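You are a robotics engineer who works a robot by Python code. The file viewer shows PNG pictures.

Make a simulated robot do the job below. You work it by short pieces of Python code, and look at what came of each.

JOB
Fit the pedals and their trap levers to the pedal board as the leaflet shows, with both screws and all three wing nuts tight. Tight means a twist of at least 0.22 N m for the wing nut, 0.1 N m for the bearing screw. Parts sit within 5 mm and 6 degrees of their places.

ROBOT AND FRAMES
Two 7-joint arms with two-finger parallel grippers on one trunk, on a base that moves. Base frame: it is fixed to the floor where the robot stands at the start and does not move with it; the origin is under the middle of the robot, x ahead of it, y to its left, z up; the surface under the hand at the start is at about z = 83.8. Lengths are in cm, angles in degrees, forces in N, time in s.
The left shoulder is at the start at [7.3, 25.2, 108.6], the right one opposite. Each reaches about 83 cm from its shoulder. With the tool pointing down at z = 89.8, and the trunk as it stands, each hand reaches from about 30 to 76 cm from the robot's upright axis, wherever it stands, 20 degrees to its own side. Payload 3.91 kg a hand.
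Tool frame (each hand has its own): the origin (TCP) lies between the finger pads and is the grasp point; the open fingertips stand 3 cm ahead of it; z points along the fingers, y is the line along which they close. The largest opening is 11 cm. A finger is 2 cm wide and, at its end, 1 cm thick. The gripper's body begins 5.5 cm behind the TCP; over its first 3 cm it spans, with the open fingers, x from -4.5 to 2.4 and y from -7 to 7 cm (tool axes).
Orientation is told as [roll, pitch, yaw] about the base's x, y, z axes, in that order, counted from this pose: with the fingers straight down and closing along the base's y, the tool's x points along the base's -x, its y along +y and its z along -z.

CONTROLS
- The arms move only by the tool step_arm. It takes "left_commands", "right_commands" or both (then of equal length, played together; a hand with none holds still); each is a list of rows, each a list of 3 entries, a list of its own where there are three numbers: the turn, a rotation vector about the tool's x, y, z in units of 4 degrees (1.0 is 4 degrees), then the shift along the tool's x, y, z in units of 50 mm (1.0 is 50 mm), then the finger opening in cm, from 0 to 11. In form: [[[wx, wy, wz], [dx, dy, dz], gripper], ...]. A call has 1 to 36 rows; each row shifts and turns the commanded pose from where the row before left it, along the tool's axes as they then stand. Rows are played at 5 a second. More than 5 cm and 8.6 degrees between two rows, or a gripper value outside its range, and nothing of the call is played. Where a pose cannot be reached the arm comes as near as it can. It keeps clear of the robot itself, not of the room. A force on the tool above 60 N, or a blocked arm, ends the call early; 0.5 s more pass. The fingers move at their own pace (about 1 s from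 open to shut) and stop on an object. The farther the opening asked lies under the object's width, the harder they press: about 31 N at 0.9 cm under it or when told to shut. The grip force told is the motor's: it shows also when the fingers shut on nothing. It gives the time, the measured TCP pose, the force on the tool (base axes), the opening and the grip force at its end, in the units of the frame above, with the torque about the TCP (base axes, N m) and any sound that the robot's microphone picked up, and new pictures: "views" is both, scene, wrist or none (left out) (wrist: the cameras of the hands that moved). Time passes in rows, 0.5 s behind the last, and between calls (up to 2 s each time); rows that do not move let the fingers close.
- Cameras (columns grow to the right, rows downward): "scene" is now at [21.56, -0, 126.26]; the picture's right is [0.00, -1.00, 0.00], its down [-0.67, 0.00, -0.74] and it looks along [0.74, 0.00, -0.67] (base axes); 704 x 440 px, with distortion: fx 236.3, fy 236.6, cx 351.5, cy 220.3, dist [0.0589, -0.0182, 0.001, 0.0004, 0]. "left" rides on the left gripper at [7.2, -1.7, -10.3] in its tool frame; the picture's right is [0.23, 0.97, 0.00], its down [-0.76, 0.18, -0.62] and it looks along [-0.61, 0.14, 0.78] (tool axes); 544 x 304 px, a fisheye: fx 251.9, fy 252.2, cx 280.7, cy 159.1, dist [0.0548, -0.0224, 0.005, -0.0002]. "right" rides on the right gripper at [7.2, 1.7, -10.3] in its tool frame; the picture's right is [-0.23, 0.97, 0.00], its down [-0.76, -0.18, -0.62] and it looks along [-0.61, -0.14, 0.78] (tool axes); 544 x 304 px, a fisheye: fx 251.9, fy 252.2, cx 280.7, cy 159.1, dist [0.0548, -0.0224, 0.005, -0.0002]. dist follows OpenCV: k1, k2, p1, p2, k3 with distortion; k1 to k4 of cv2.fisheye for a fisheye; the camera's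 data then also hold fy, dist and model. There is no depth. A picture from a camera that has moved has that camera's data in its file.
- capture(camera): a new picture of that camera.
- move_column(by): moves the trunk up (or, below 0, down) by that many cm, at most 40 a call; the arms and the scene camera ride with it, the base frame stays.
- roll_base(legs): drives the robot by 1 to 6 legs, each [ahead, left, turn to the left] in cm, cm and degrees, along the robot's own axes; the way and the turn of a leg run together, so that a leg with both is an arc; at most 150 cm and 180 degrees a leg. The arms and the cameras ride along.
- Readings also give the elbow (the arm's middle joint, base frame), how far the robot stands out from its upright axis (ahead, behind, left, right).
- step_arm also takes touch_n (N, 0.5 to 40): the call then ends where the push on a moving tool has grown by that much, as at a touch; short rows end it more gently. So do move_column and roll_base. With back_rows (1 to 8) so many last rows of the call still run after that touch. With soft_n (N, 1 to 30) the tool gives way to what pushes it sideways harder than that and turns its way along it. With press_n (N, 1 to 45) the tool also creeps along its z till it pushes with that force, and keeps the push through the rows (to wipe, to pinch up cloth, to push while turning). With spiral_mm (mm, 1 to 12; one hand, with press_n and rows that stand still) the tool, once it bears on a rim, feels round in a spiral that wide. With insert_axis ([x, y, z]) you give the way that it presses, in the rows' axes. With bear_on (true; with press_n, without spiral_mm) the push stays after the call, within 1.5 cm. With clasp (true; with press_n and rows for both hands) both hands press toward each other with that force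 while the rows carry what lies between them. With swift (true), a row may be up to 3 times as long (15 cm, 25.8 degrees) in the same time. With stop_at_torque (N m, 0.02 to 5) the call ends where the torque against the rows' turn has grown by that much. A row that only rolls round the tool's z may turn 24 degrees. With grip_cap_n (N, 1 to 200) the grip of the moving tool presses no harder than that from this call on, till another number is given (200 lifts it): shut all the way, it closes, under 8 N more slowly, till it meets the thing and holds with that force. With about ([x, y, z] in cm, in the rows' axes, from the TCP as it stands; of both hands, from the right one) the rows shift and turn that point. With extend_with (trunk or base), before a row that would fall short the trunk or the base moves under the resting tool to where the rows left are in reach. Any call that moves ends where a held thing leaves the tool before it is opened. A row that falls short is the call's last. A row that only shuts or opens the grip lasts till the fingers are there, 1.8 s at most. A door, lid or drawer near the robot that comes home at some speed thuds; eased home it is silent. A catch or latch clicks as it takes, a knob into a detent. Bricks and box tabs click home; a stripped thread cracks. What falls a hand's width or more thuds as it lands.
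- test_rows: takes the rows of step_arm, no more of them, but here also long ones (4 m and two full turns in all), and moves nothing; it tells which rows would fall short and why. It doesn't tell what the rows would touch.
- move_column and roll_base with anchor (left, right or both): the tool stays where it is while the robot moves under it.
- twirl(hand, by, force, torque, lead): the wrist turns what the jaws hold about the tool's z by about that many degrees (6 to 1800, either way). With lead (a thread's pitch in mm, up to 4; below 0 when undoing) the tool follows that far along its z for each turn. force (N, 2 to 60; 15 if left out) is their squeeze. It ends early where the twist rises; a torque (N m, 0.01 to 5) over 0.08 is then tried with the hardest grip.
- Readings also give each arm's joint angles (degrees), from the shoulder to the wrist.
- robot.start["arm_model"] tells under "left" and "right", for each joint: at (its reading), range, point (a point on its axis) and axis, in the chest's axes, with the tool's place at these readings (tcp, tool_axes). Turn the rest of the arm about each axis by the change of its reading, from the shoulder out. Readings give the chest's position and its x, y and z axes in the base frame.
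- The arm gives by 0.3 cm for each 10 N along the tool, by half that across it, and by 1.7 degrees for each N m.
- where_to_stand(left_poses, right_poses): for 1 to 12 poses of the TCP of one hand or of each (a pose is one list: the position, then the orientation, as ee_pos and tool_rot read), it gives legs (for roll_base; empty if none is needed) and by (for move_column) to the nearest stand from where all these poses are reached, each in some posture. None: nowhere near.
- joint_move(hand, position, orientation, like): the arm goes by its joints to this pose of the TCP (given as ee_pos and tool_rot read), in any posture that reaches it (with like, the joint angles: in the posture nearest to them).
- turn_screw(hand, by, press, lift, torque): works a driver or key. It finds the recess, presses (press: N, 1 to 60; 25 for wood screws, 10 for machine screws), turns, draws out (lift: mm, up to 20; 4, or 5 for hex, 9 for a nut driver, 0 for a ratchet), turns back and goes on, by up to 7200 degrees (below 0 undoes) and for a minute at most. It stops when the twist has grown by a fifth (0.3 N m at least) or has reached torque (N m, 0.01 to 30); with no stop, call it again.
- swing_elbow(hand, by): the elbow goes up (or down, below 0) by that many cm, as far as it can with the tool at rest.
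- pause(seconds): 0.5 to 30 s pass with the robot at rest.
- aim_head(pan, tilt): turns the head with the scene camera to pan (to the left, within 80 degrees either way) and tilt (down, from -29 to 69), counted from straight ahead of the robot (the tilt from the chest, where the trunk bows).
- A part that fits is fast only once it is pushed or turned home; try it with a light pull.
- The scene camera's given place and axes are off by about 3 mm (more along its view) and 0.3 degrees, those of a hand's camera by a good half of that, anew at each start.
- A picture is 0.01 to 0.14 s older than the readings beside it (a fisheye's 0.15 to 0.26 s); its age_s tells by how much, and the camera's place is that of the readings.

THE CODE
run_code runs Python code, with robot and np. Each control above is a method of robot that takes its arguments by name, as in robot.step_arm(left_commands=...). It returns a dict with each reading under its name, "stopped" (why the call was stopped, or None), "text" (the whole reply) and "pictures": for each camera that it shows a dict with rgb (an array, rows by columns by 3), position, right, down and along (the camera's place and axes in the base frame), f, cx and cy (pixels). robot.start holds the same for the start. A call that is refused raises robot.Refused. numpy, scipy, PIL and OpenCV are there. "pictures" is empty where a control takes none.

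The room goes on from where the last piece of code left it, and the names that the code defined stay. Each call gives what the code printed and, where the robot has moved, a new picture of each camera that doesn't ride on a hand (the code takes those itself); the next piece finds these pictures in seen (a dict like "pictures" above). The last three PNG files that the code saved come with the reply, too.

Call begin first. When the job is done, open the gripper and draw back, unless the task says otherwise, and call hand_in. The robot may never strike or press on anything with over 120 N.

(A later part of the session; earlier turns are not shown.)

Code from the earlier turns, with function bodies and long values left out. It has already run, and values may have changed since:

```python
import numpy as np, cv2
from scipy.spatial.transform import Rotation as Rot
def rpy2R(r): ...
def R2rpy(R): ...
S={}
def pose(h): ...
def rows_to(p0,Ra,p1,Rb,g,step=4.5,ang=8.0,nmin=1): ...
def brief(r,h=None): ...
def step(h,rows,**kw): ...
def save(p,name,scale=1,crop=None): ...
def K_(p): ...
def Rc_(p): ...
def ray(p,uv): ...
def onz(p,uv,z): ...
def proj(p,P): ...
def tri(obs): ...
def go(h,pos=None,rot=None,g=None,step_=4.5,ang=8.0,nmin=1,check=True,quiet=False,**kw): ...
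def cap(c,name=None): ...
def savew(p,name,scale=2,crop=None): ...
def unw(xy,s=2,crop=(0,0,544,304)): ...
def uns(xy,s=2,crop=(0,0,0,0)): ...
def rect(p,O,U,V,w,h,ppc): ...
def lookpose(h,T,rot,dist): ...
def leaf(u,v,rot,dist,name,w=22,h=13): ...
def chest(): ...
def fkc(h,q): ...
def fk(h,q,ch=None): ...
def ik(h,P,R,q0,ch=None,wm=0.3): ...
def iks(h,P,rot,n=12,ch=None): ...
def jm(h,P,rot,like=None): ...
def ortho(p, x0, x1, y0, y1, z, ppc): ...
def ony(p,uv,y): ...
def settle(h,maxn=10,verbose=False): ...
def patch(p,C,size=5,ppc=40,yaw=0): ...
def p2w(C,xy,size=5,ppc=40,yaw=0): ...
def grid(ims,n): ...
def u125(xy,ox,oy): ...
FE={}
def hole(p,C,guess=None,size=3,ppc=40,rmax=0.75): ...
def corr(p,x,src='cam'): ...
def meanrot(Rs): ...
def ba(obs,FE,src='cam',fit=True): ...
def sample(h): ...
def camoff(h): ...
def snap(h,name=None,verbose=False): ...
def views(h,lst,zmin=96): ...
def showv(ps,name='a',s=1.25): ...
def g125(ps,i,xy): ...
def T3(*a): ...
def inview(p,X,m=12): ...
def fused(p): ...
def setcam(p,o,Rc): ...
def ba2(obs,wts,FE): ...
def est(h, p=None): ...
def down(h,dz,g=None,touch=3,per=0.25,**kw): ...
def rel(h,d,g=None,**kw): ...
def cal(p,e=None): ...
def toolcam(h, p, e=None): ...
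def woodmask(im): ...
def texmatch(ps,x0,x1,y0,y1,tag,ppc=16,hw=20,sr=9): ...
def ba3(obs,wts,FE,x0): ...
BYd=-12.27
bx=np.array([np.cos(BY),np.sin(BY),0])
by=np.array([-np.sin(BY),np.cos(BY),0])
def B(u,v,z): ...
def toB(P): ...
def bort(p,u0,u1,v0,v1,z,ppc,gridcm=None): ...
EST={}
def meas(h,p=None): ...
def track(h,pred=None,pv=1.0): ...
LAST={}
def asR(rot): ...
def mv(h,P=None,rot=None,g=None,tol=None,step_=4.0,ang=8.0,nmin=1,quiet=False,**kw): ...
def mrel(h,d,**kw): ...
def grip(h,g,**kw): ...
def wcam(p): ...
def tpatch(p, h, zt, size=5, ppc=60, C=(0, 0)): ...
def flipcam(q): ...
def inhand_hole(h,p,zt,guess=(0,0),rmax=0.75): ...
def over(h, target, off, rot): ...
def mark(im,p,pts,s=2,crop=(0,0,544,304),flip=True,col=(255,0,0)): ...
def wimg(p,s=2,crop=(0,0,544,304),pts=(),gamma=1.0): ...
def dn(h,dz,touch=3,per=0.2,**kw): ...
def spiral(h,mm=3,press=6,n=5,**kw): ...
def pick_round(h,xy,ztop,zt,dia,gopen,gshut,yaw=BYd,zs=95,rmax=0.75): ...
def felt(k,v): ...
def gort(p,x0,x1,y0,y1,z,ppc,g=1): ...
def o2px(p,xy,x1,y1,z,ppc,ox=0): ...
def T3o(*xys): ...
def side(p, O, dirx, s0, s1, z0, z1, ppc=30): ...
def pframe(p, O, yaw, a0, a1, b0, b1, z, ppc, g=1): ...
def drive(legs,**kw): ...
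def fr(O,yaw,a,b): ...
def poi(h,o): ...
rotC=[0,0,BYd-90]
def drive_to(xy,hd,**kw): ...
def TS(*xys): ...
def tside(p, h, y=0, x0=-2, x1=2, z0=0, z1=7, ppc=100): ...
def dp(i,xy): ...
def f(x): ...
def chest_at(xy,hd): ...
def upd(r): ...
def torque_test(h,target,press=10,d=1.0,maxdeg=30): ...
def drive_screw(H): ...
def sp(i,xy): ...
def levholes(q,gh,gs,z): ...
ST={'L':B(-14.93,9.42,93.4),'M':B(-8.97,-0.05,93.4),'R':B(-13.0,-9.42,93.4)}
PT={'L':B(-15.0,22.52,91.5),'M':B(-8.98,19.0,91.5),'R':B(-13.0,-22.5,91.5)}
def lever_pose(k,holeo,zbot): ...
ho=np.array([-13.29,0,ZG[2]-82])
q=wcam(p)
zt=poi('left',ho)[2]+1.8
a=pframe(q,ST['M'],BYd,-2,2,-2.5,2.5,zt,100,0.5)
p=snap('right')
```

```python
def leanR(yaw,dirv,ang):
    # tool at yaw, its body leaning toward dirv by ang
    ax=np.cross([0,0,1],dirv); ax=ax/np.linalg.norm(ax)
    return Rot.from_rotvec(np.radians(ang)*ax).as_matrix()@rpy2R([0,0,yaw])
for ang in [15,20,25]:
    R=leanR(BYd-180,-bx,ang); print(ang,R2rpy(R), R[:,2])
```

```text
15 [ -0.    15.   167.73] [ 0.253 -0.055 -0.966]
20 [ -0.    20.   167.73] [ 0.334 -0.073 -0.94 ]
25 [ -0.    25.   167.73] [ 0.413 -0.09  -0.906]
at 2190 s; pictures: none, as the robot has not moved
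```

```python
for ang,u in [(20,26),(25,27.5),(30,27.5)]:
    ch=chest_at(B(-46.5,33,0)[:2],BYd)
    print(ang,u,'pick')
    for z in [85.3,97]:
        for q,m,e in iks('right',B(u,10.2,z),leanR(BYd-180,-bx,ang),ch=ch,n=8): print('  ',z,q.round(0),round(m,1),toB(e).round(0))
    print('place')
    for q,m,e in iks('right',B(-13,-9.42-(33.67-u),92.2),leanR(BYd-90,-by,ang),n=8): print('  ',q.round(0),round(m,1),toB(e).round(0))
```

```text
20 26 pick
   85.3 [ 114.   25.  -90.   57. -105.   68.   35.] 47.3 [ -8.  -4. 106.]
   85.3 [ 91. -19.  34.  57. 146.  88. -15.] 4.3 [-10.  17.  96.]
   85.3 [ 89. -15.  24.  57. -26. -90. 169.] 3.0 [-10.  15.  95.]
   85.3 [ 112.   25.  -86.   57.   72.  -70. -145.] 26.6 [ -8.  -4. 105.]
   97 [125.  25. -89.  58. -99.  78.  33.] 37.4 [ -8.  -4. 112.]
   97 [103. -20.  37.  58. 139.  98. -17.] 2.8 [ -8.  17. 103.]
   97 [ 101.  -17.   28.   58.  -33. -100.  166.] 5.6 [ -8.  16. 102.]
   97 [ 123.   25.  -85.   58.   78.  -79. -147.] 25.1 [ -8.  -4. 112.]
place
   [114.  52. -82. 123. -85.  76. -20.] 20.7 [-26. -52. 108.]
   [-31. 134.  56. 123. 110. -51. 154.] 13.1 [-26. -49. 120.]
   [105.  51. -72. 123.  92. -82. 161.] 11.4 [-26. -51. 105.]
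25 27.5 pick
   85.3 [ 111.   25.  -87.   57. -111.   65.   36.] 47.8 [ -8.  -4. 105.]
   85.3 [ 90. -18.  32.  57. 148.  82. -15.] 4.8 [-10.  16.  96.]
   85.3 [ 88. -14.  23.  57. -23. -85. 170.] 2.5 [-10.  15.  95.]
   85.3 [ 111.   25.  -86.   57.   69.  -65. -144.] 27.9 [ -8.  -4. 105.]
   97 [ 123.   25.  -88.   58. -103.   73.   34.] 41.5 [ -8.  -4. 112.]
   97 [102. -19.  34.  58. 143.  93. -16.] 3.7 [ -8.  17. 102.]
   97 [ 99. -15.  25.  58. -28. -96. 168.] 4.1 [ -8.  15. 101.]
   97 [ 122.   25.  -84.   58.   74.  -75. -146.] 25.9 [ -8.  -4. 111.]
place
   [111.  52. -80. 123. -85.  72. -20.] 20.7 [-26. -51. 107.]
   [ 97.  49. -64. 123. -89.  82. -20.] 20.7 [-26. -50. 102.]
   [-32. 134.  55. 123. 112. -46. 152.] 13.0 [-26. -49. 120.]
   [ 92.  47. -57. 123.  89. -86. 160.] 11.8 [-26. -50. 100.]
30 27.5 pick
   85.3 [ 112.   28.  -91.   63. -114.   59.   42.] 50.2 [ -9.  -5. 106.]
   85.3 [ 85. -17.  27.  63. 154.  81. -14.] 5.6 [-11.  16.  94.]
   85.3 [ 84. -14.  19.  63. -20. -82. 170.] 2.2 [-11.  15.  93.]
   85.3 [ 110.   27.  -87.   63.   64.  -61. -139.] 33.1 [ -9.  -5. 105.]
   97 [ 122.   28.  -88.   65. -108.   70.   39.] 44.9 [ -8.  -6. 111.]
   97 [ 97. -19.  28.  65. 150.  92. -15.] 4.4 [ -9.  17. 100.]
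   97 [ 95. -15.  20.  64. -23. -94. 169.] 3.3 [-9. 15. 99.]
   97 [ 121.   28.  -84.   64.   70.  -72. -142.] 30.3 [ -8.  -5. 110.]
place
   [107.  54. -77. 123. -83.  69. -23.] 20.5 [-27. -52. 105.]
   [ 94.  51. -61. 123. -88.  78. -23.] 20.5 [-27. -51. 101.]
   [-31. 132.  53. 123. 116. -41. 147.] 15.0 [-27. -50. 120.]
   [ 91.  49. -57. 123.  91. -80. 157.] 14.6 [-27. -51. 100.]
at 2190 s; pictures: none, as the robot has not moved
```

```python
mv('left',B(-20,27,107),rotC)
mv('right',B(-12,-24,106),[0,0,BYd],g=6)
mv('right',B(-10,-25,106),rotC)
RP=leanR(BYd-180,-bx,25)
mv('right',B(-2,-25,104),RP)
print(S['right_joint angles'],S['left_joint angles'])
drive_to(B(-52,33,0),BYd)
print(toB(np.array(list(S['robot x, y, heading'][:2])+[0])))
```

```text
left at [ 47.501  23.357 106.961] [   0.11   -0.31 -102.24] F [0.12, 0.21, -0.15] w 4.02 gf 0.0
right at [ 44.219 -28.273 105.851] [  0.07   0.07 -12.14] F [0.08, -0.12, -0.01] w 5.98 gf 0.1
right at [ 46.157 -29.751 106.067] [  -0.04    0.02 -102.36] F [0.19, 0.0, -0.42] w 5.98 gf 0.1
right at [ 53.833 -31.523 104.09 ] [  0.14  25.14 167.75] F [-0.24, 0.14, -0.19] w 5.98 gf 0.1
[134.4, 50.8, -90.5, 113.7, -99.0, 85.1, 63.1] [127.8, 66.6, -68.3, 130.2, 112.8, -109.5, -21.2]
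None [17.7, 36.23, -12.9] [22.9, 34.9, 111.9] [58.92, 56.22, 107.14] [64.94, 1.43, 104.05] [0.5, 0.6, 0.4]
[-51.707  33.424   0.   ]
at 2209 s; pictures: scene
```

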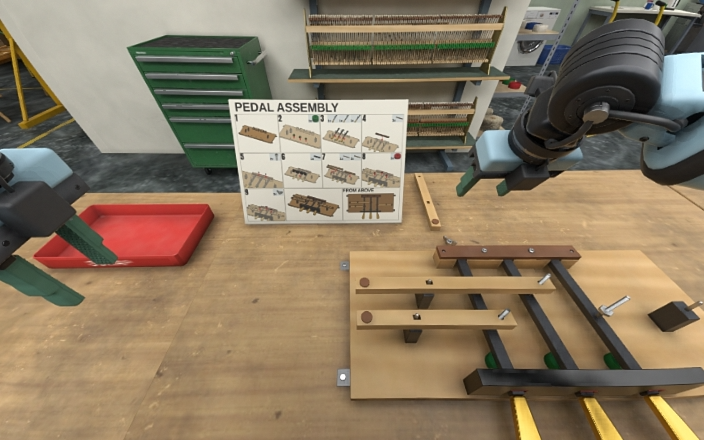

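```python
drive_to(B(-46.7,33,0),-12.9)
print(toB(np.array(list(S['robot x, y, heading'][:2])+[0])))
mv('right',B(27.5,10.2,97),RP,g=6)
mv('right',B(27.5,10.2,91),RP,g=6)
p=LAST['right']; q=wcam(p)
save(wimg(p,2),'a.png'); save(bort(q,9,38,4,17,83.8,25,1),'b.png')
print(S['right_joint angles'],toB(np.array(S['right_elbow'])))
```

```text
None [22.64, 34.69, -12.8] [27.94, 33.26, 111.94] [63.79, 54.89, 107.04] [69.9, 0.01, 103.89] [0.3, -0.3, 0.3]
[-46.553  32.969   0.   ]
right at [90.366 -3.371 97.001] [  0.05  24.83 167.99] F [-0.26, -0.54, -0.05] w 5.98 gf 0.0
right at [90.067 -3.343 90.951] [ -0.39  25.28 167.3 ] F [-0.3, 0.18, -0.01] w 5.98 gf 0.0
[119.2, 24.3, -92.7, 57.4, -103.2, 66.1, 36.2] [ -7.948  -4.032 109.48 ]
at 2221 s; pictures: scene, a.png.png, b.png.png
```

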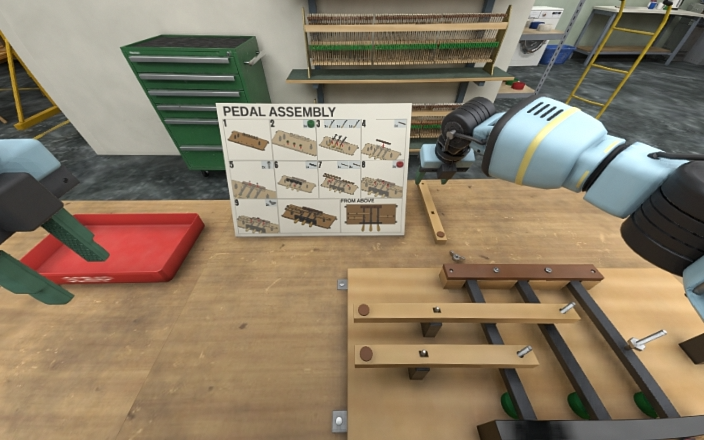

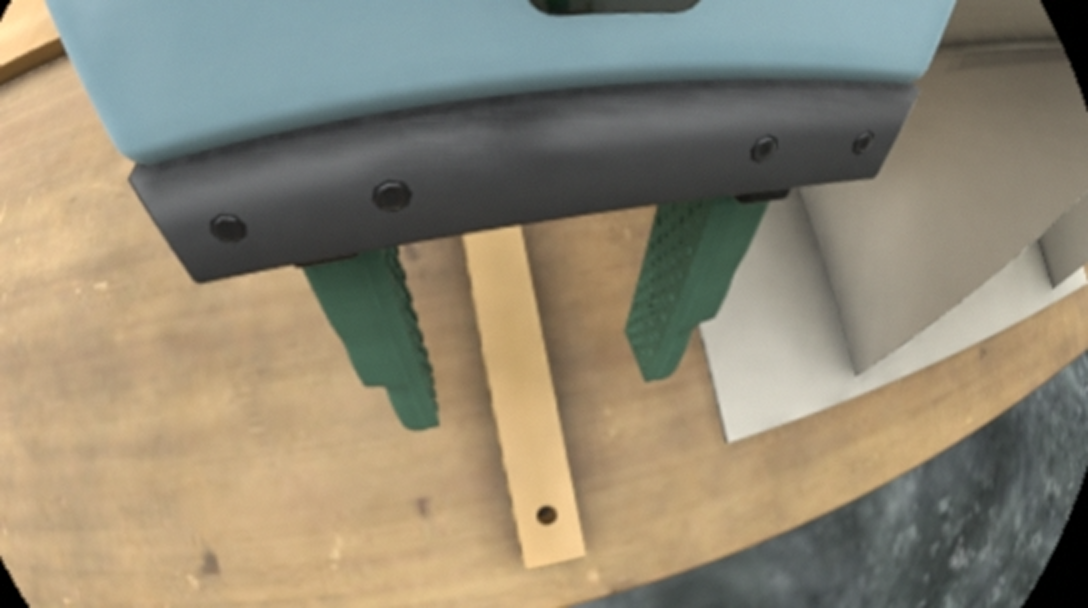

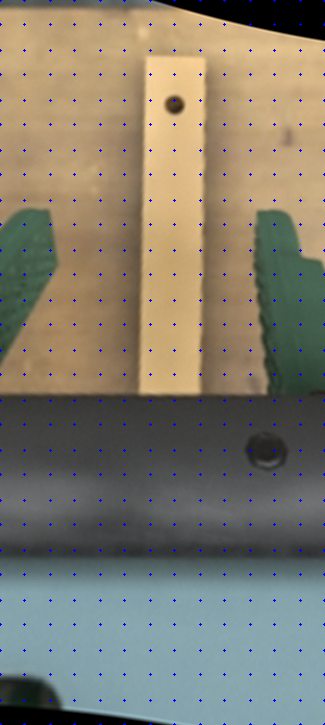

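```python
uv,d,H=hole(q,B(33.8,10.0,83.8)); print(toB(H),d)
LY=BYd-1.1; ld=np.array([np.cos(np.radians(LY)),np.sin(np.radians(LY)),0])
RP=leanR(LY-180,-ld,25)
P=H-5.6*ld
mv('right',[P[0],P[1],87.5],RP,g=4.5,tol=0.1,step_=2)
mv('right',[P[0],P[1],85.3],RP,step_=0.5,touch_n=4)
p=LAST['right']; q=wcam(p)
uv,d,H=hole(q,H); print(toB(H),d, EST['right'][1].T@(H-EST['right'][0]))
save(wimg(p,2),'a.png'); save(pframe(q,H,LY,-10,3,-4,4,83.8,50),'b.png')
```

```text
[33.79  10.007 83.8  ] 0.7744065681202568
right at [90.823 -3.509 87.54 ] [  0.24  24.83 166.72] F [-0.02, 0.04, -0.13] w 4.5 gf 0.0
right at [90.793 -3.513 85.305] [  0.24  24.82 166.69] F [-0.08, 0.24, 0.52] w 4.5 gf 0.1
[33.745  9.981 83.8  ] 0.7837885957227919 [4.437 0.025 3.71 ]
at 2236 s; pictures: scene, a.png.png, b.png.png
```

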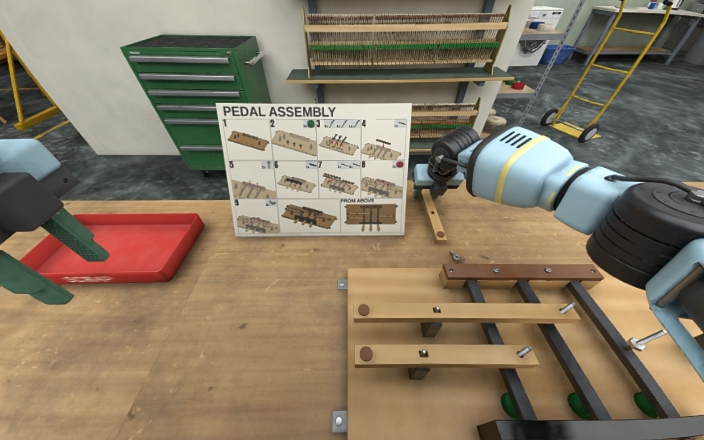

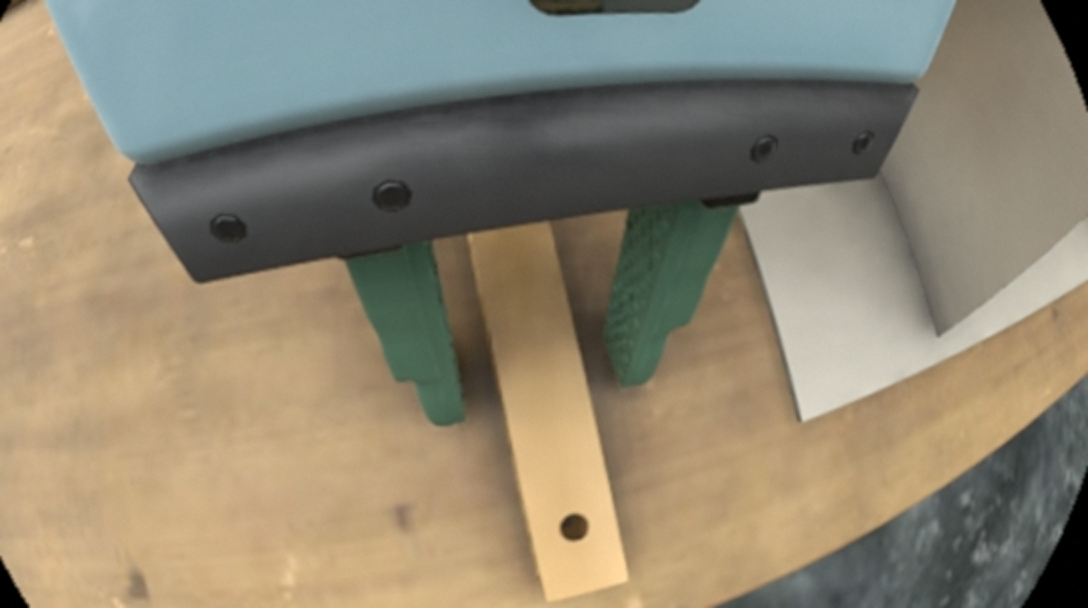

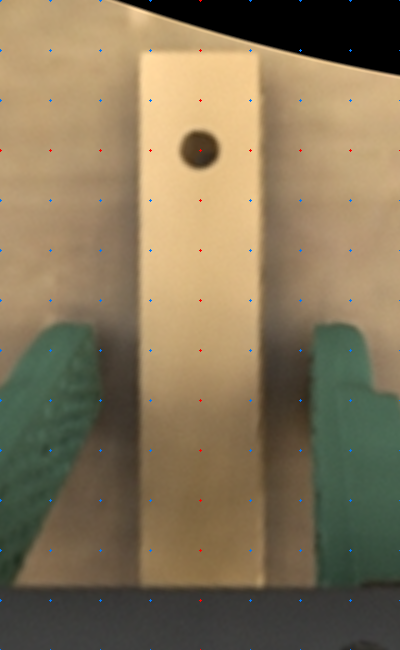

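```python
dn('right',0.12,touch=3,per=0.06)
grip('right',0)
p=LAST['right']; q=wcam(p)
uv,d,H=hole(q,H); P,R,_=EST['right']
hoT=R.T@(H-P); upT=R.T@np.array([0,0,1.]); ldT=R.T@ld; print(toB(H),d,hoT,upT,ldT,uv)
mrel('right',[0,0,3],step_=1)
p=LAST['right']; q=wcam(p); uv2,d,H2=hole(q,poi('right',hoT)); print(uv2,H2-poi('right',hoT), S['right_moment'])
mrel('right',[0,0,12],step_=3)
save(wimg(LAST['right'],2,pts=[poi('right',hoT)]),'a.png')
```

```text
right at [90.778 -3.506 85.243] [  0.23  24.77 166.69] F [0.22, 0.24, 0.0] M [0.01, 0.0, -0.02] w 4.5 free
grip 2.32 31.4 [-0.55, 0.23, -0.32] None
[33.63 10.03 83.8 ] 0.7826141482347019 [ 4.387 -0.024  3.527] [ 0.42  -0.005 -0.908] [ 0.908 -0.002  0.42 ] [255.482  41.534]
right at [90.838 -3.424 88.196] [ -0.3   24.87 166.46] F [-0.22, 0.04, -0.89] w 2.32 gf 30.9
[255.418  41.436] [0.006 0.001 0.   ] [-0.02, -0.01, 0.0]
right at [90.797 -3.455 99.74 ] [ -0.34  24.91 166.34] F [-0.49, -0.1, -0.22] w 2.32 gf 30.9
at 2247 s; pictures: scene, a.png.png
```

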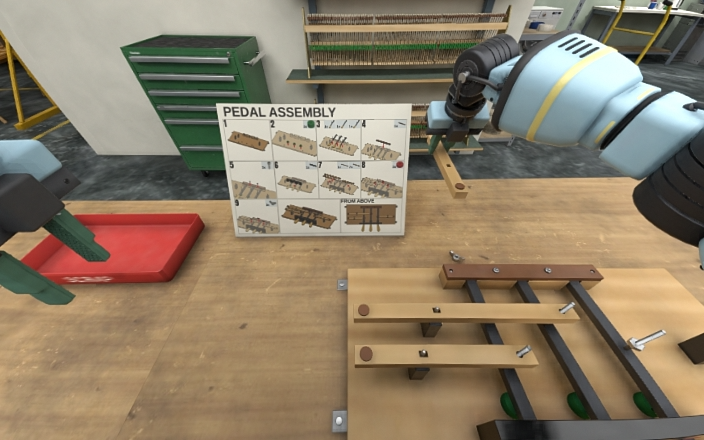

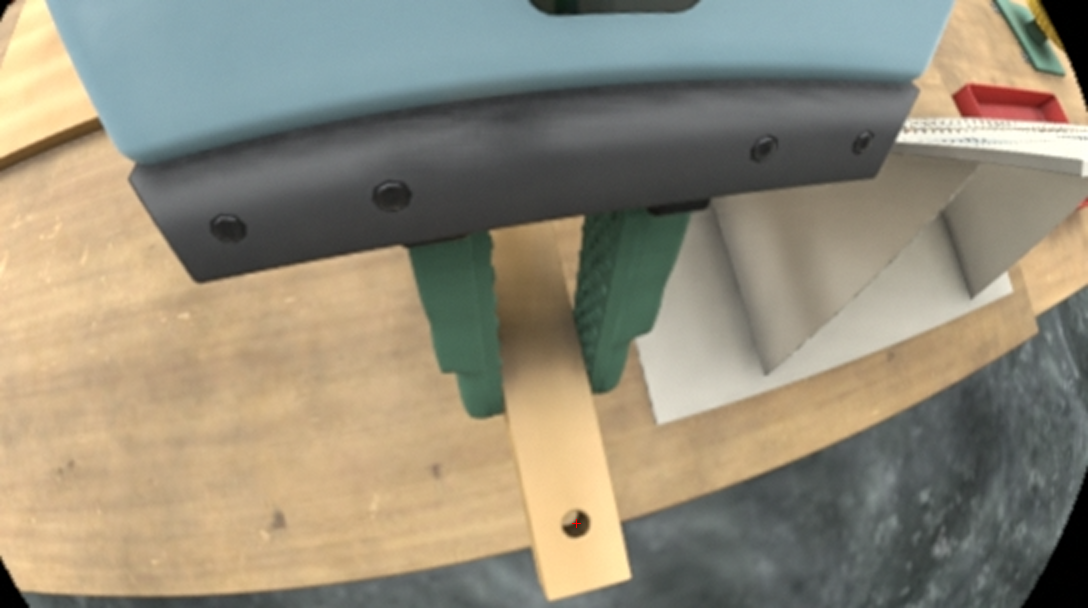

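```python
mv('right',B(8,8,104),RP)
drive_to(B(-56,-4,0),-12.6)
print(toB(np.array(list(S['robot x, y, heading'][:2])+[0])))
upT=np.array([0.42,0,-0.9075]); upT/=np.linalg.norm(upT); ldT=np.array([-upT[2],0,upT[0]])
hoT[1]=0.0
hb=hoT-1.8*upT
def levR(dirw):
    dirw=np.array(dirw,float); dirw[2]=0; dirw/=np.linalg.norm(dirw); up=np.array([0,0,1.])
    Wm=np.column_stack([dirw,np.cross(up,dirw),up]); Tm=np.column_stack([ldT,np.cross(upT,ldT),upT]); return Wm@Tm.T
RL=levR(ST['R']-PT['R']); print(R2rpy(RL))
mv('right',B(-8,-20,104),RL)
mv('right',over('',ST['R']+[0,0,3],hb,RL),RL,tol=0.1)
p=LAST['right']; q=wcam(p)
save(wimg(p,2,pts=[poi('right',hoT),ST['R']]),'a.png')
```

```text
right at [ 70.533  -1.154 104.133] [  0.31  24.95 167.1 ] F [-0.16, -0.1, -0.99] w 2.32 gf 31.5
None [6.2, 1.27, -12.6] [11.32, 0.26, 111.06] [47.09, 22.04, 106.98] [54.12, -33.9, 104.18] [0.0, -0.6, -1.0]
[-55.515  -3.181   0.   ]
[   0.      24.835 -102.27 ]
right at [ 49.132 -25.239 104.046] [   0.01   24.97 -102.43] F [-0.02, 0.14, -0.71] w 2.32 gf 31.2
right at [ 45.223 -19.184  99.571] [  -0.07   24.63 -102.43] F [-0.08, -0.27, -0.6] w 2.32 gf 31.0
at 2271 s; pictures: scene, a.png.png
```

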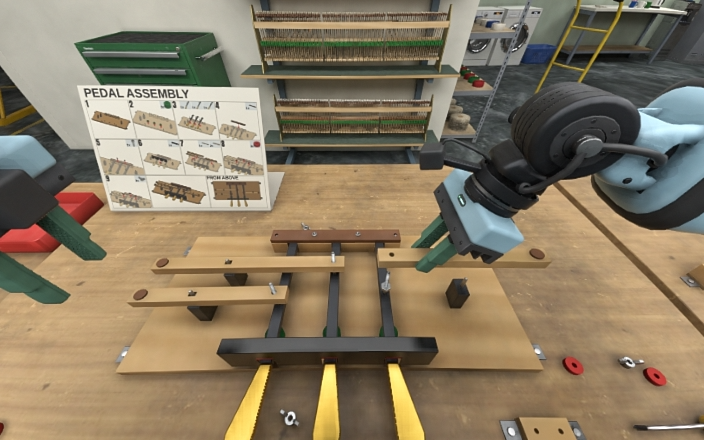

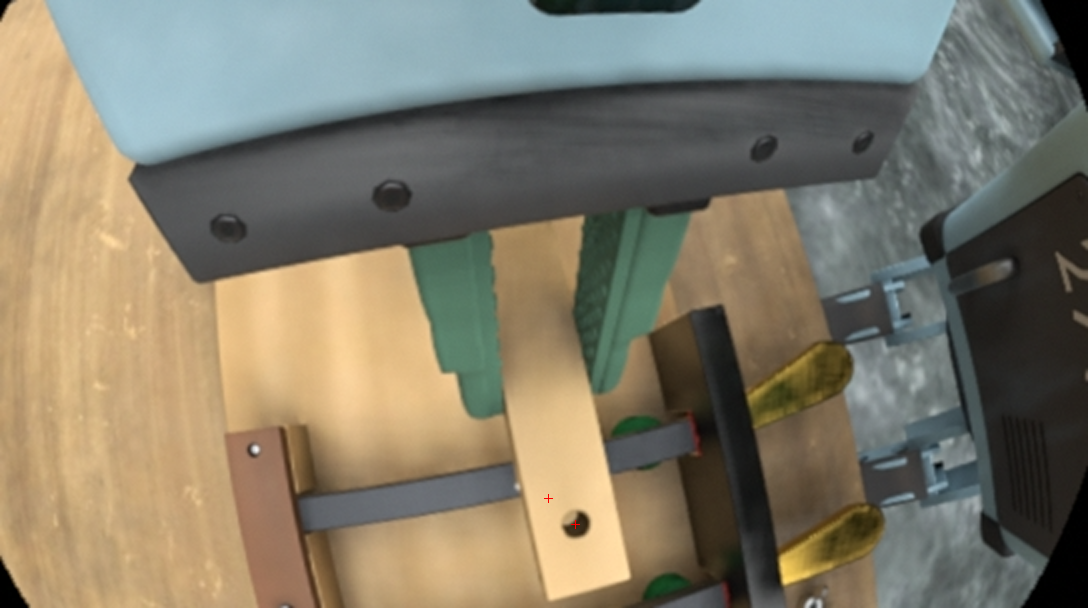

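```python
mv('left',B(-16,8,104),[0,-25,-70],g=9)
mv('left',B(-15,-1,100.5),[0,-25,-70],g=9)
p=LAST['left']; q=wcam(p)
save(wimg(p,2,pts=[poi('right',hoT),ST['R'],PT['R']]),'a.png')
save(pframe(q,ST['R'],BYd,-2,2,-2.5,2.5,poi('right',hoT)[2],100,0.5),'b.png')
save(pframe(q,ST['R'],BYd,-2,2,-2.5,2.5,93.4,100,0.5),'c.png')
print(toB(poi('right',hb)),toB(poi('right',hb-13*ldT)))
```

```text
left at [ 46.823   3.829 104.139] [ -0.25 -25.13 -69.97] F [0.11, -0.05, -0.05] w 9.04 gf 0.1
left at [ 46.884  -5.283 100.593] [  0.29 -25.15 -70.19] F [0.1, -0.17, -0.12] w 9.04 gf 0.1
[-13.028  -9.423  96.394] [-13.058 -22.423  96.44 ]
at 2277 s; pictures: scene, a.png.png, b.png.png, c.png.png
```

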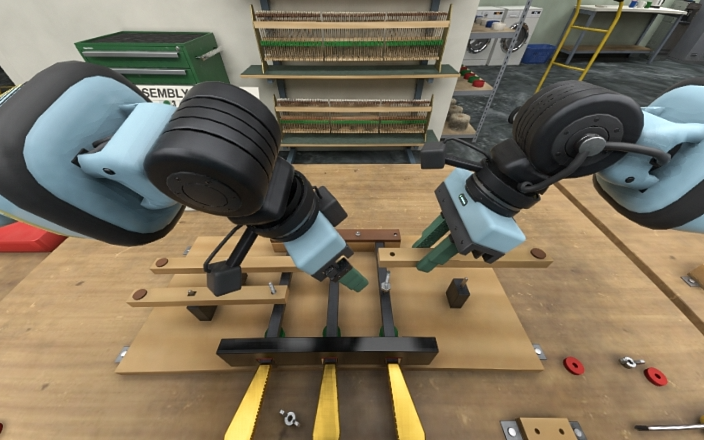

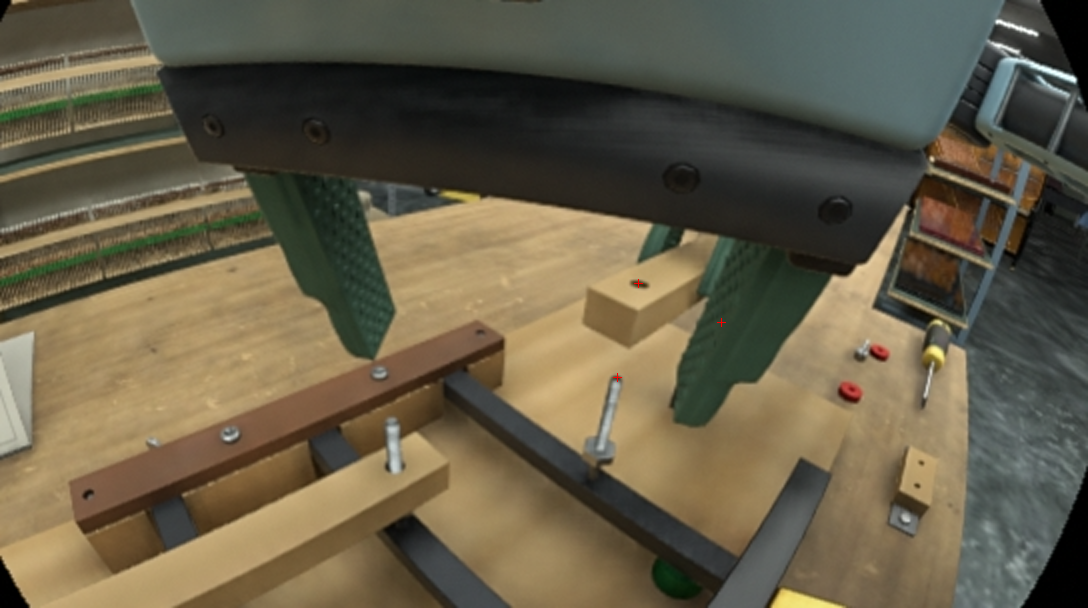

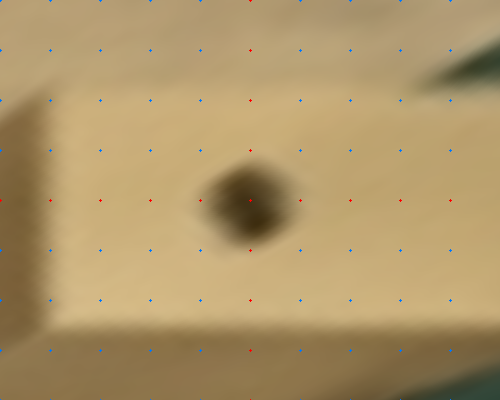

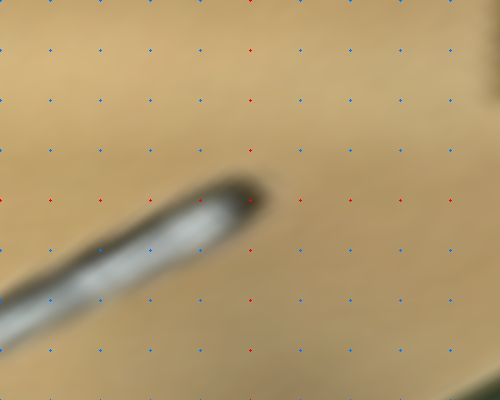

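```python
mv('right',over('',ST['R']+[0,0,0.35]+0.03*bx+0.02*by,hb,RL),RL,tol=0.05,step_=1)
print(toB(poi('right',hb)),toB(poi('right',hb-13*ldT)))
p=snap('left'); q=wcam(p)
save(pframe(q,ST['R'],BYd,-2,2,-2.5,2.5,poi('right',hoT)[2],100,0.5),'b.png')
dn('right',1.7,touch=2.5,per=0.1)
print(toB(poi('right',hb)),toB(poi('right',hb-13*ldT)))
p=snap('left'); q=wcam(p)
save(wimg(p,2,pts=[poi('right',hoT),ST['R'],PT['R']]),'a.png')
save(wimg(LAST['right'],2,pts=[poi('right',hoT),ST['R']]),'c.png')
```

```text
right at [ 45.298 -19.218  96.899] [  -0.26   24.53 -102.2 ] F [-0.16, 0.03, -0.36] w 2.32 gf 30.3
[-12.987  -9.447  93.711] [-12.946 -22.447  93.781]
right at [ 45.315 -19.176  95.186] [  -0.26   24.53 -102.22] F [-0.01, 0.13, -0.32] M [0.01, -0.01, 0.0] w 2.32 free
[-12.976  -9.402  91.999] [-12.941 -22.401  92.069]
at 2293 s; pictures: scene, b.png.png, a.png.png, c.png.png
```

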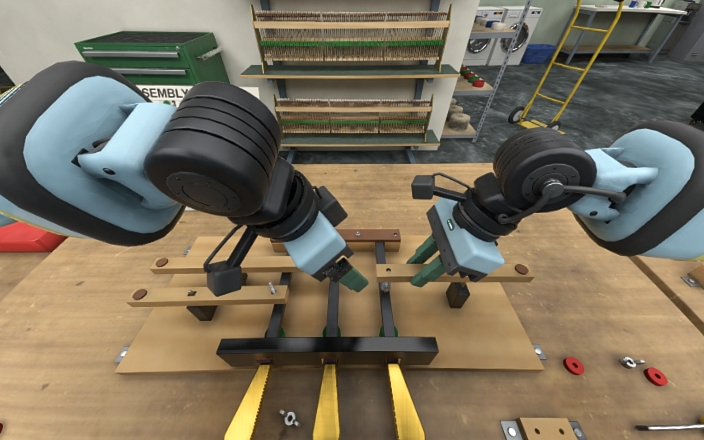

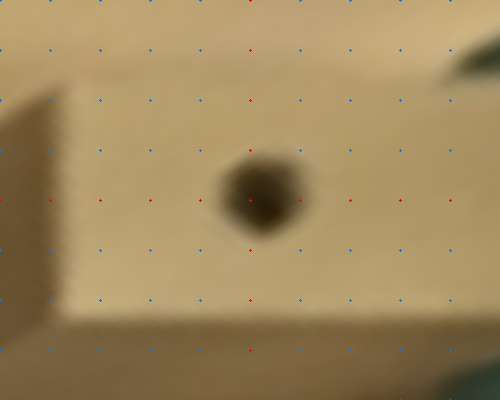

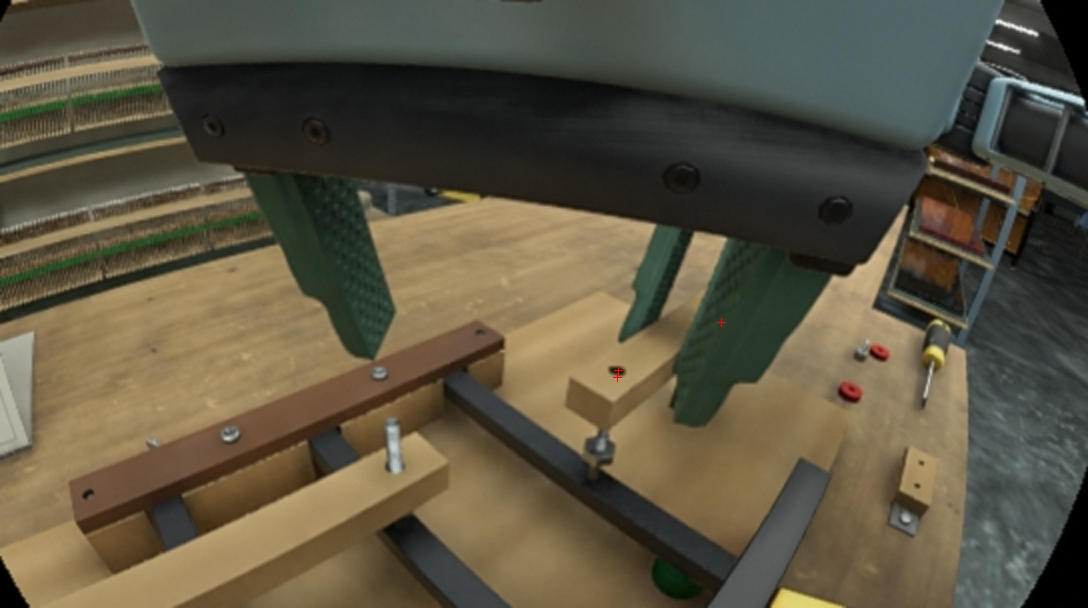

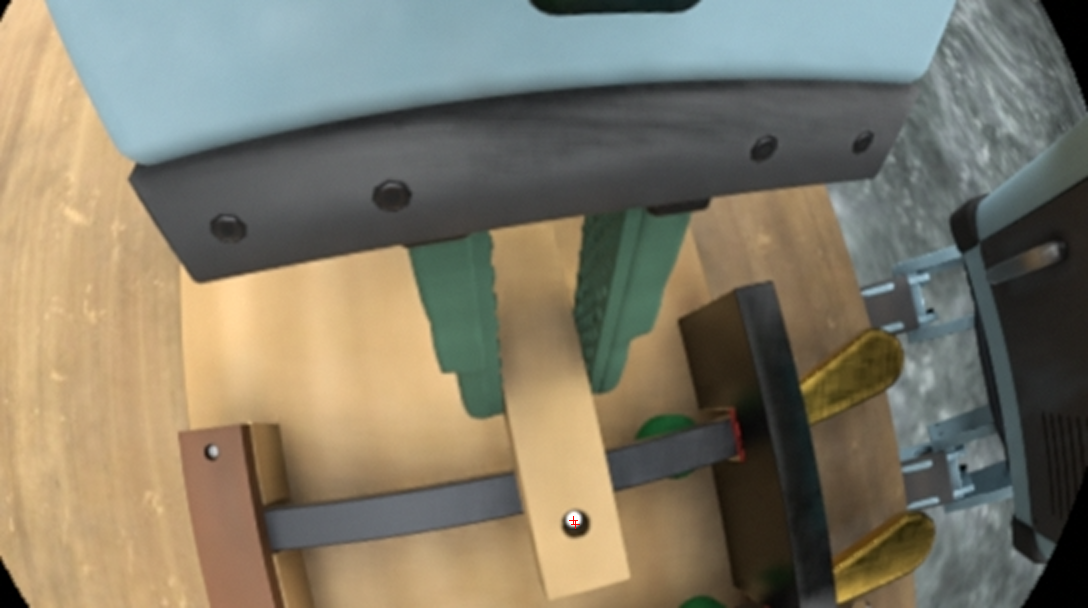

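```python
dn('right',3.4,touch=3.0,per=0.12)
print(toB(poi('right',hb)),toB(poi('right',hb-13*ldT)))
p=snap('left'); q=wcam(p)
save(wimg(p,2,pts=[poi('right',hoT),ST['R'],PT['R']]),'a.png')
save(wimg(LAST['right'],2,pts=[poi('right',hoT),ST['R']]),'c.png')
```

```text
right at [ 45.316 -19.163  92.23 ] [  -0.3    24.63 -102.43] F [-1.83, 0.27, -0.03] M [0.08, 0.05, -0.14] w 2.32 TOUCH
[-12.962  -9.383  89.052] [-12.97  -22.383  89.099]
at 2302 s; pictures: scene, a.png.png, c.png.png
```

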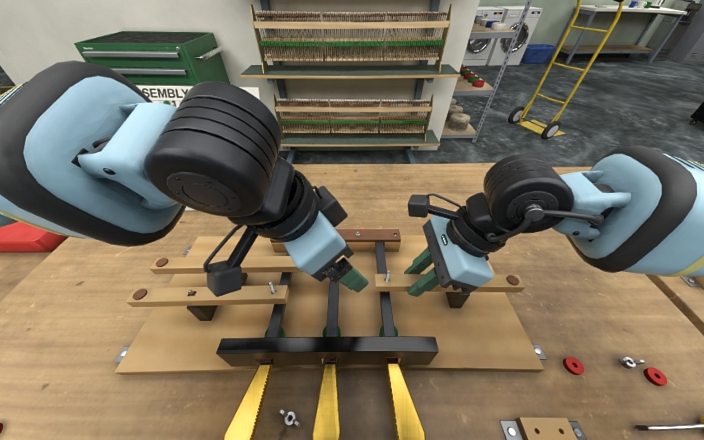

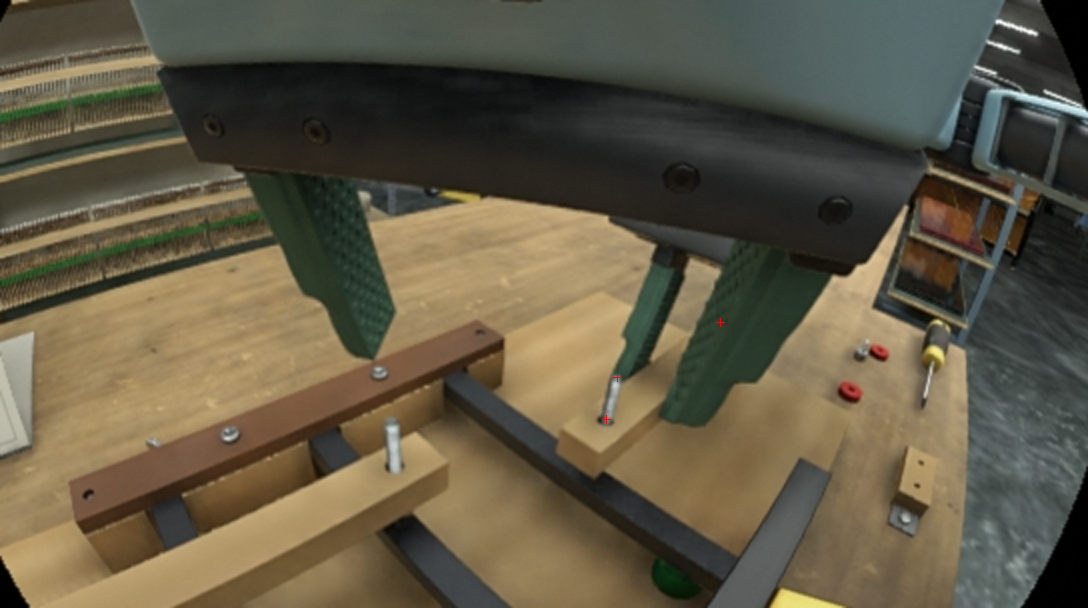

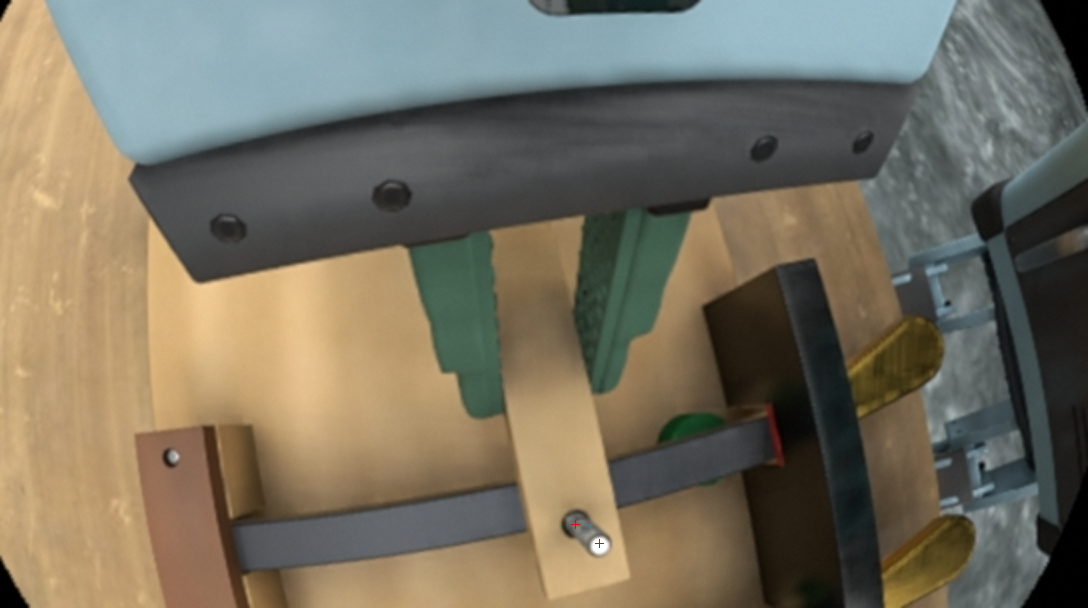

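```python
dn('right',0.5,touch=5,per=0.1)
print(toB(poi('right',hb)),toB(poi('right',hb-13*ldT)))
grip('right',4.0)
mrel('right',[0,0,9],step_=2)
mv('left',B(-16,14,104),[0,-10,-70],g=9)
mv('right',B(-13,-18,100),[0,0,BYd],g=6)
p=LAST['right']
save(wimg(p,2,pts=[ST['R'],PT['R']]),'a.png')
```

```text
right at [ 45.37  -19.128  92.219] [  -0.1    24.8  -102.36] F [0.01, -0.01, -0.18] M [-0.02, -0.02, 0.03] w 2.32 TOUCH
[-12.905  -9.328  89.058] [-12.916 -22.328  89.065]
grip 4.03 0.1 [-0.17, 0.14, 0.36] None
right at [ 45.325 -19.09  101.219] [  -0.09   24.78 -102.43] F [0.04, -0.04, 0.36] w 4.03 gf 0.0
left at [ 48.34    9.557 103.798] [ -0.04 -10.11 -70.11] F [-0.17, 0.04, -0.14] w 9.04 gf 0.1
right at [ 44.602 -22.231 100.043] [ -0.     0.28 -12.03] F [0.06, -0.35, -0.21] w 6.02 gf 0.1
at 2317 s; pictures: scene, a.png.png
```

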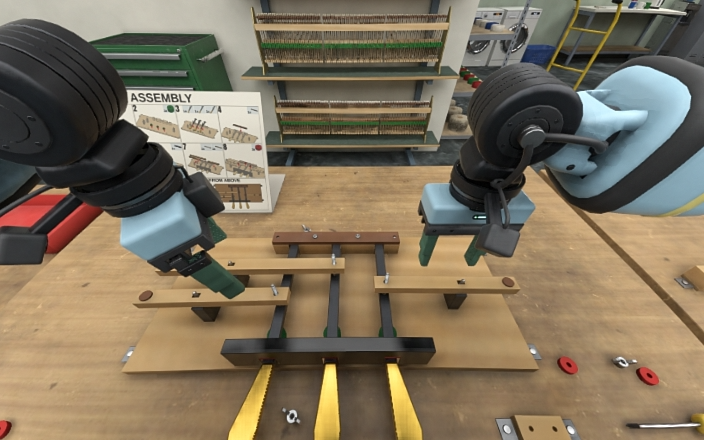

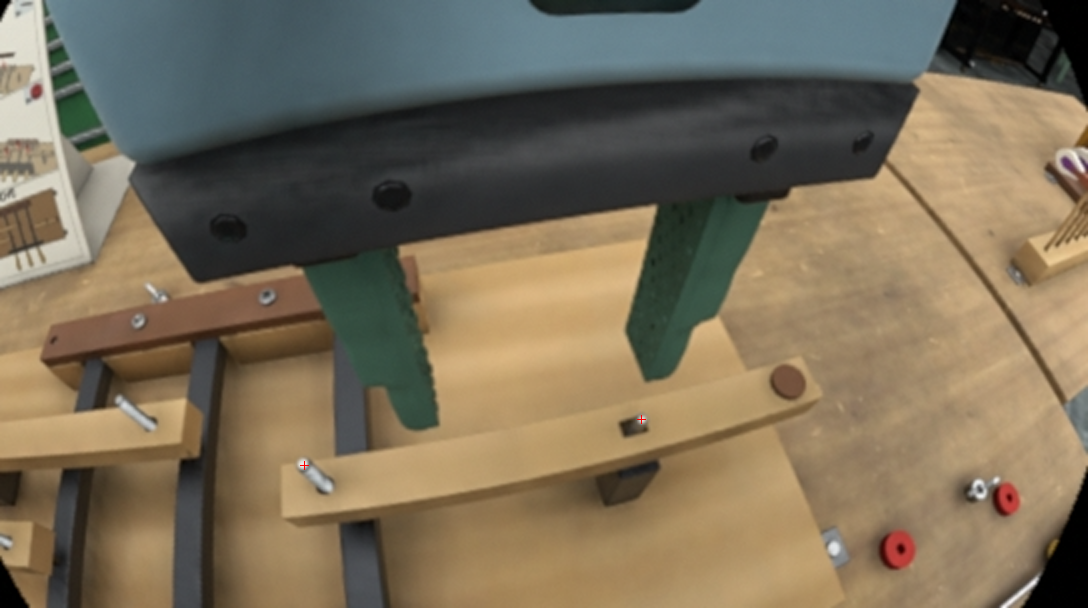

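```python
print(toB(np.array([*FE['r2'][:2],0])),toB(np.array([*FE['r3'][:2],0])),toB(np.array([*FE['r1'][:2],0])))
mv('right',B(-23,-44,99),[0,0,BYd],g=8)
mv('right',B(-23,-46,91),[0,0,BYd],g=8)
p=LAST['right']; q=wcam(p); p1=q
save(wimg(p,2),'a.png'); save(bort(q,-29,-18,-54,-36,82.8,50,1),'b.png')
```

```text
[-23.067 -38.613   0.   ] [-24.553 -50.32    0.   ] [-31.329  47.121   0.   ]
right at [ 29.224 -45.477  98.917] [ -0.32   0.02 -12.47] F [-0.14, -0.05, -0.05] w 8.04 gf 0.1
right at [ 29.059 -47.37   90.966] [  0.05  -0.1  -12.07] F [-0.12, 0.11, -0.13] w 8.04 gf 0.0
at 2324 s; pictures: scene, a.png.png, b.png.png
```

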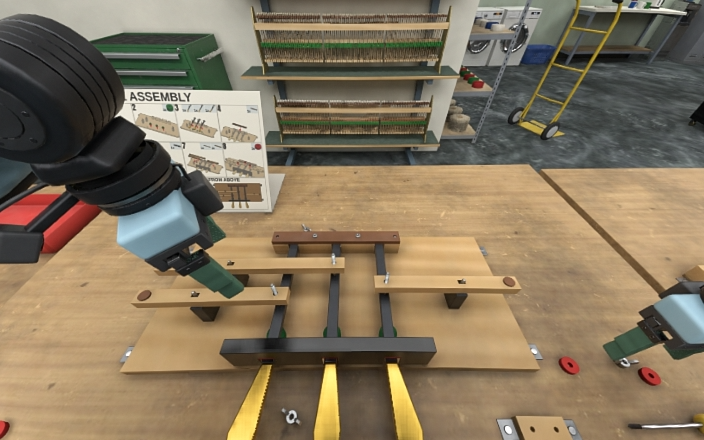

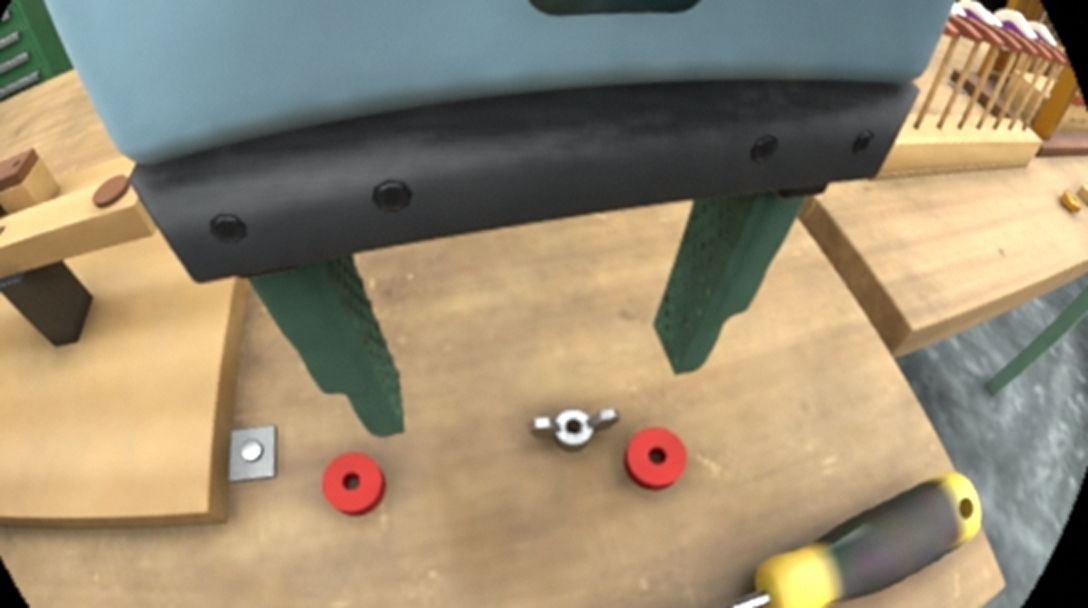

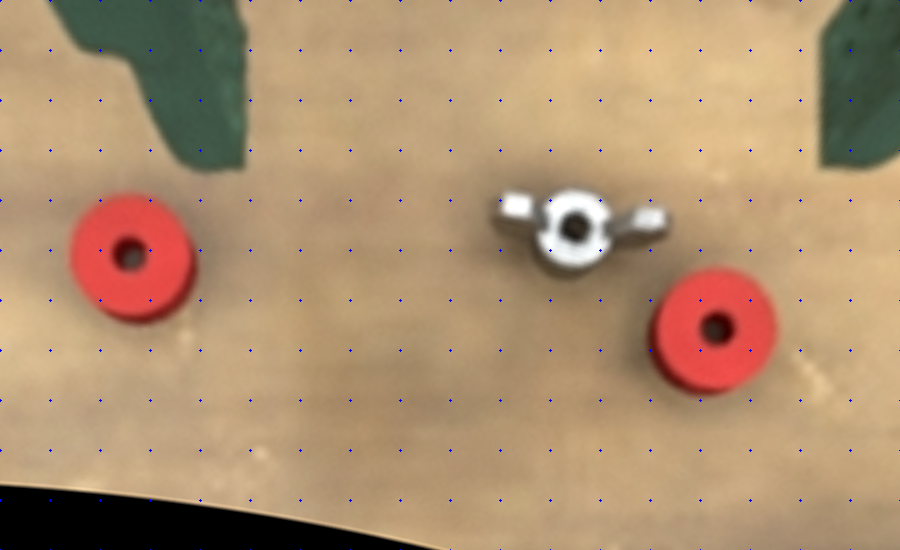

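```python
uv,d,W=hole(q,B(-23.1,-38.6,82.77),rmax=0.75); print(toB(W),d); FE['r2']=W
uv,d,W=hole(q,B(-24.57,-50.32,82.77),rmax=0.75); print(toB(W),d); FE['r3']=W
mrel('right',[0,0,4],quiet=True)
o,zg=pick_round('right',FE['r2'],82.77,85.18,2.4,3.8,1.5)
save(wimg(LAST['right'],2),'a.png')
```

```text
[-23.074 -38.583  82.77 ] 0.7148014484346905
[-24.569 -50.365  82.77 ] 0.7043999245900754
seen at [ 30.354 -40.344  82.77 ] 0.703714540251833
right at [ 30.375 -40.389  85.187] [  0.03   0.09 -12.14] F [-0.17, 0.11, -0.23] w 3.74 gf 0.1
seen at [ 30.375 -40.231  82.77 ] 0.7239700217987519
grip 2.23 22.7 [0.07, -0.23, 0.04] None
in hand [-0.071 -0.038  2.42 ] 0.5833702967582357 z 85.18985585204948
at 2338 s; pictures: scene, a.png.png
```

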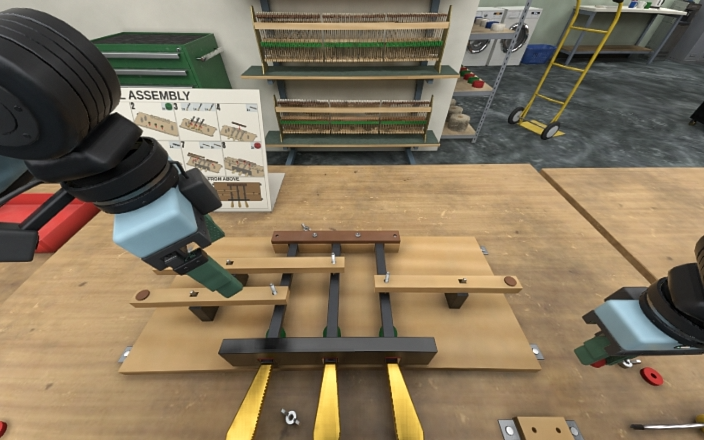

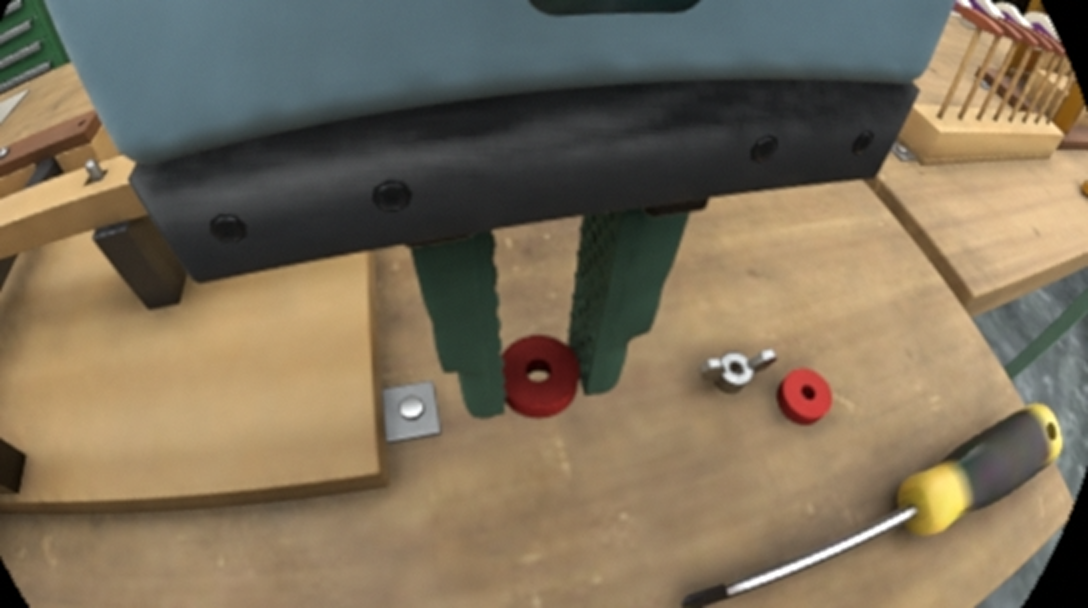

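```python
p=LAST['right']
im=tpatch(p,'right',zg-82.77,4,150)
save(im,'a.png')
q=wcam(p); save(bort(q,-29,-18,-54,-42,82.8,50,1),'b.png')
```

```text
at 2338 s; pictures: a.png.png, b.png.png
```

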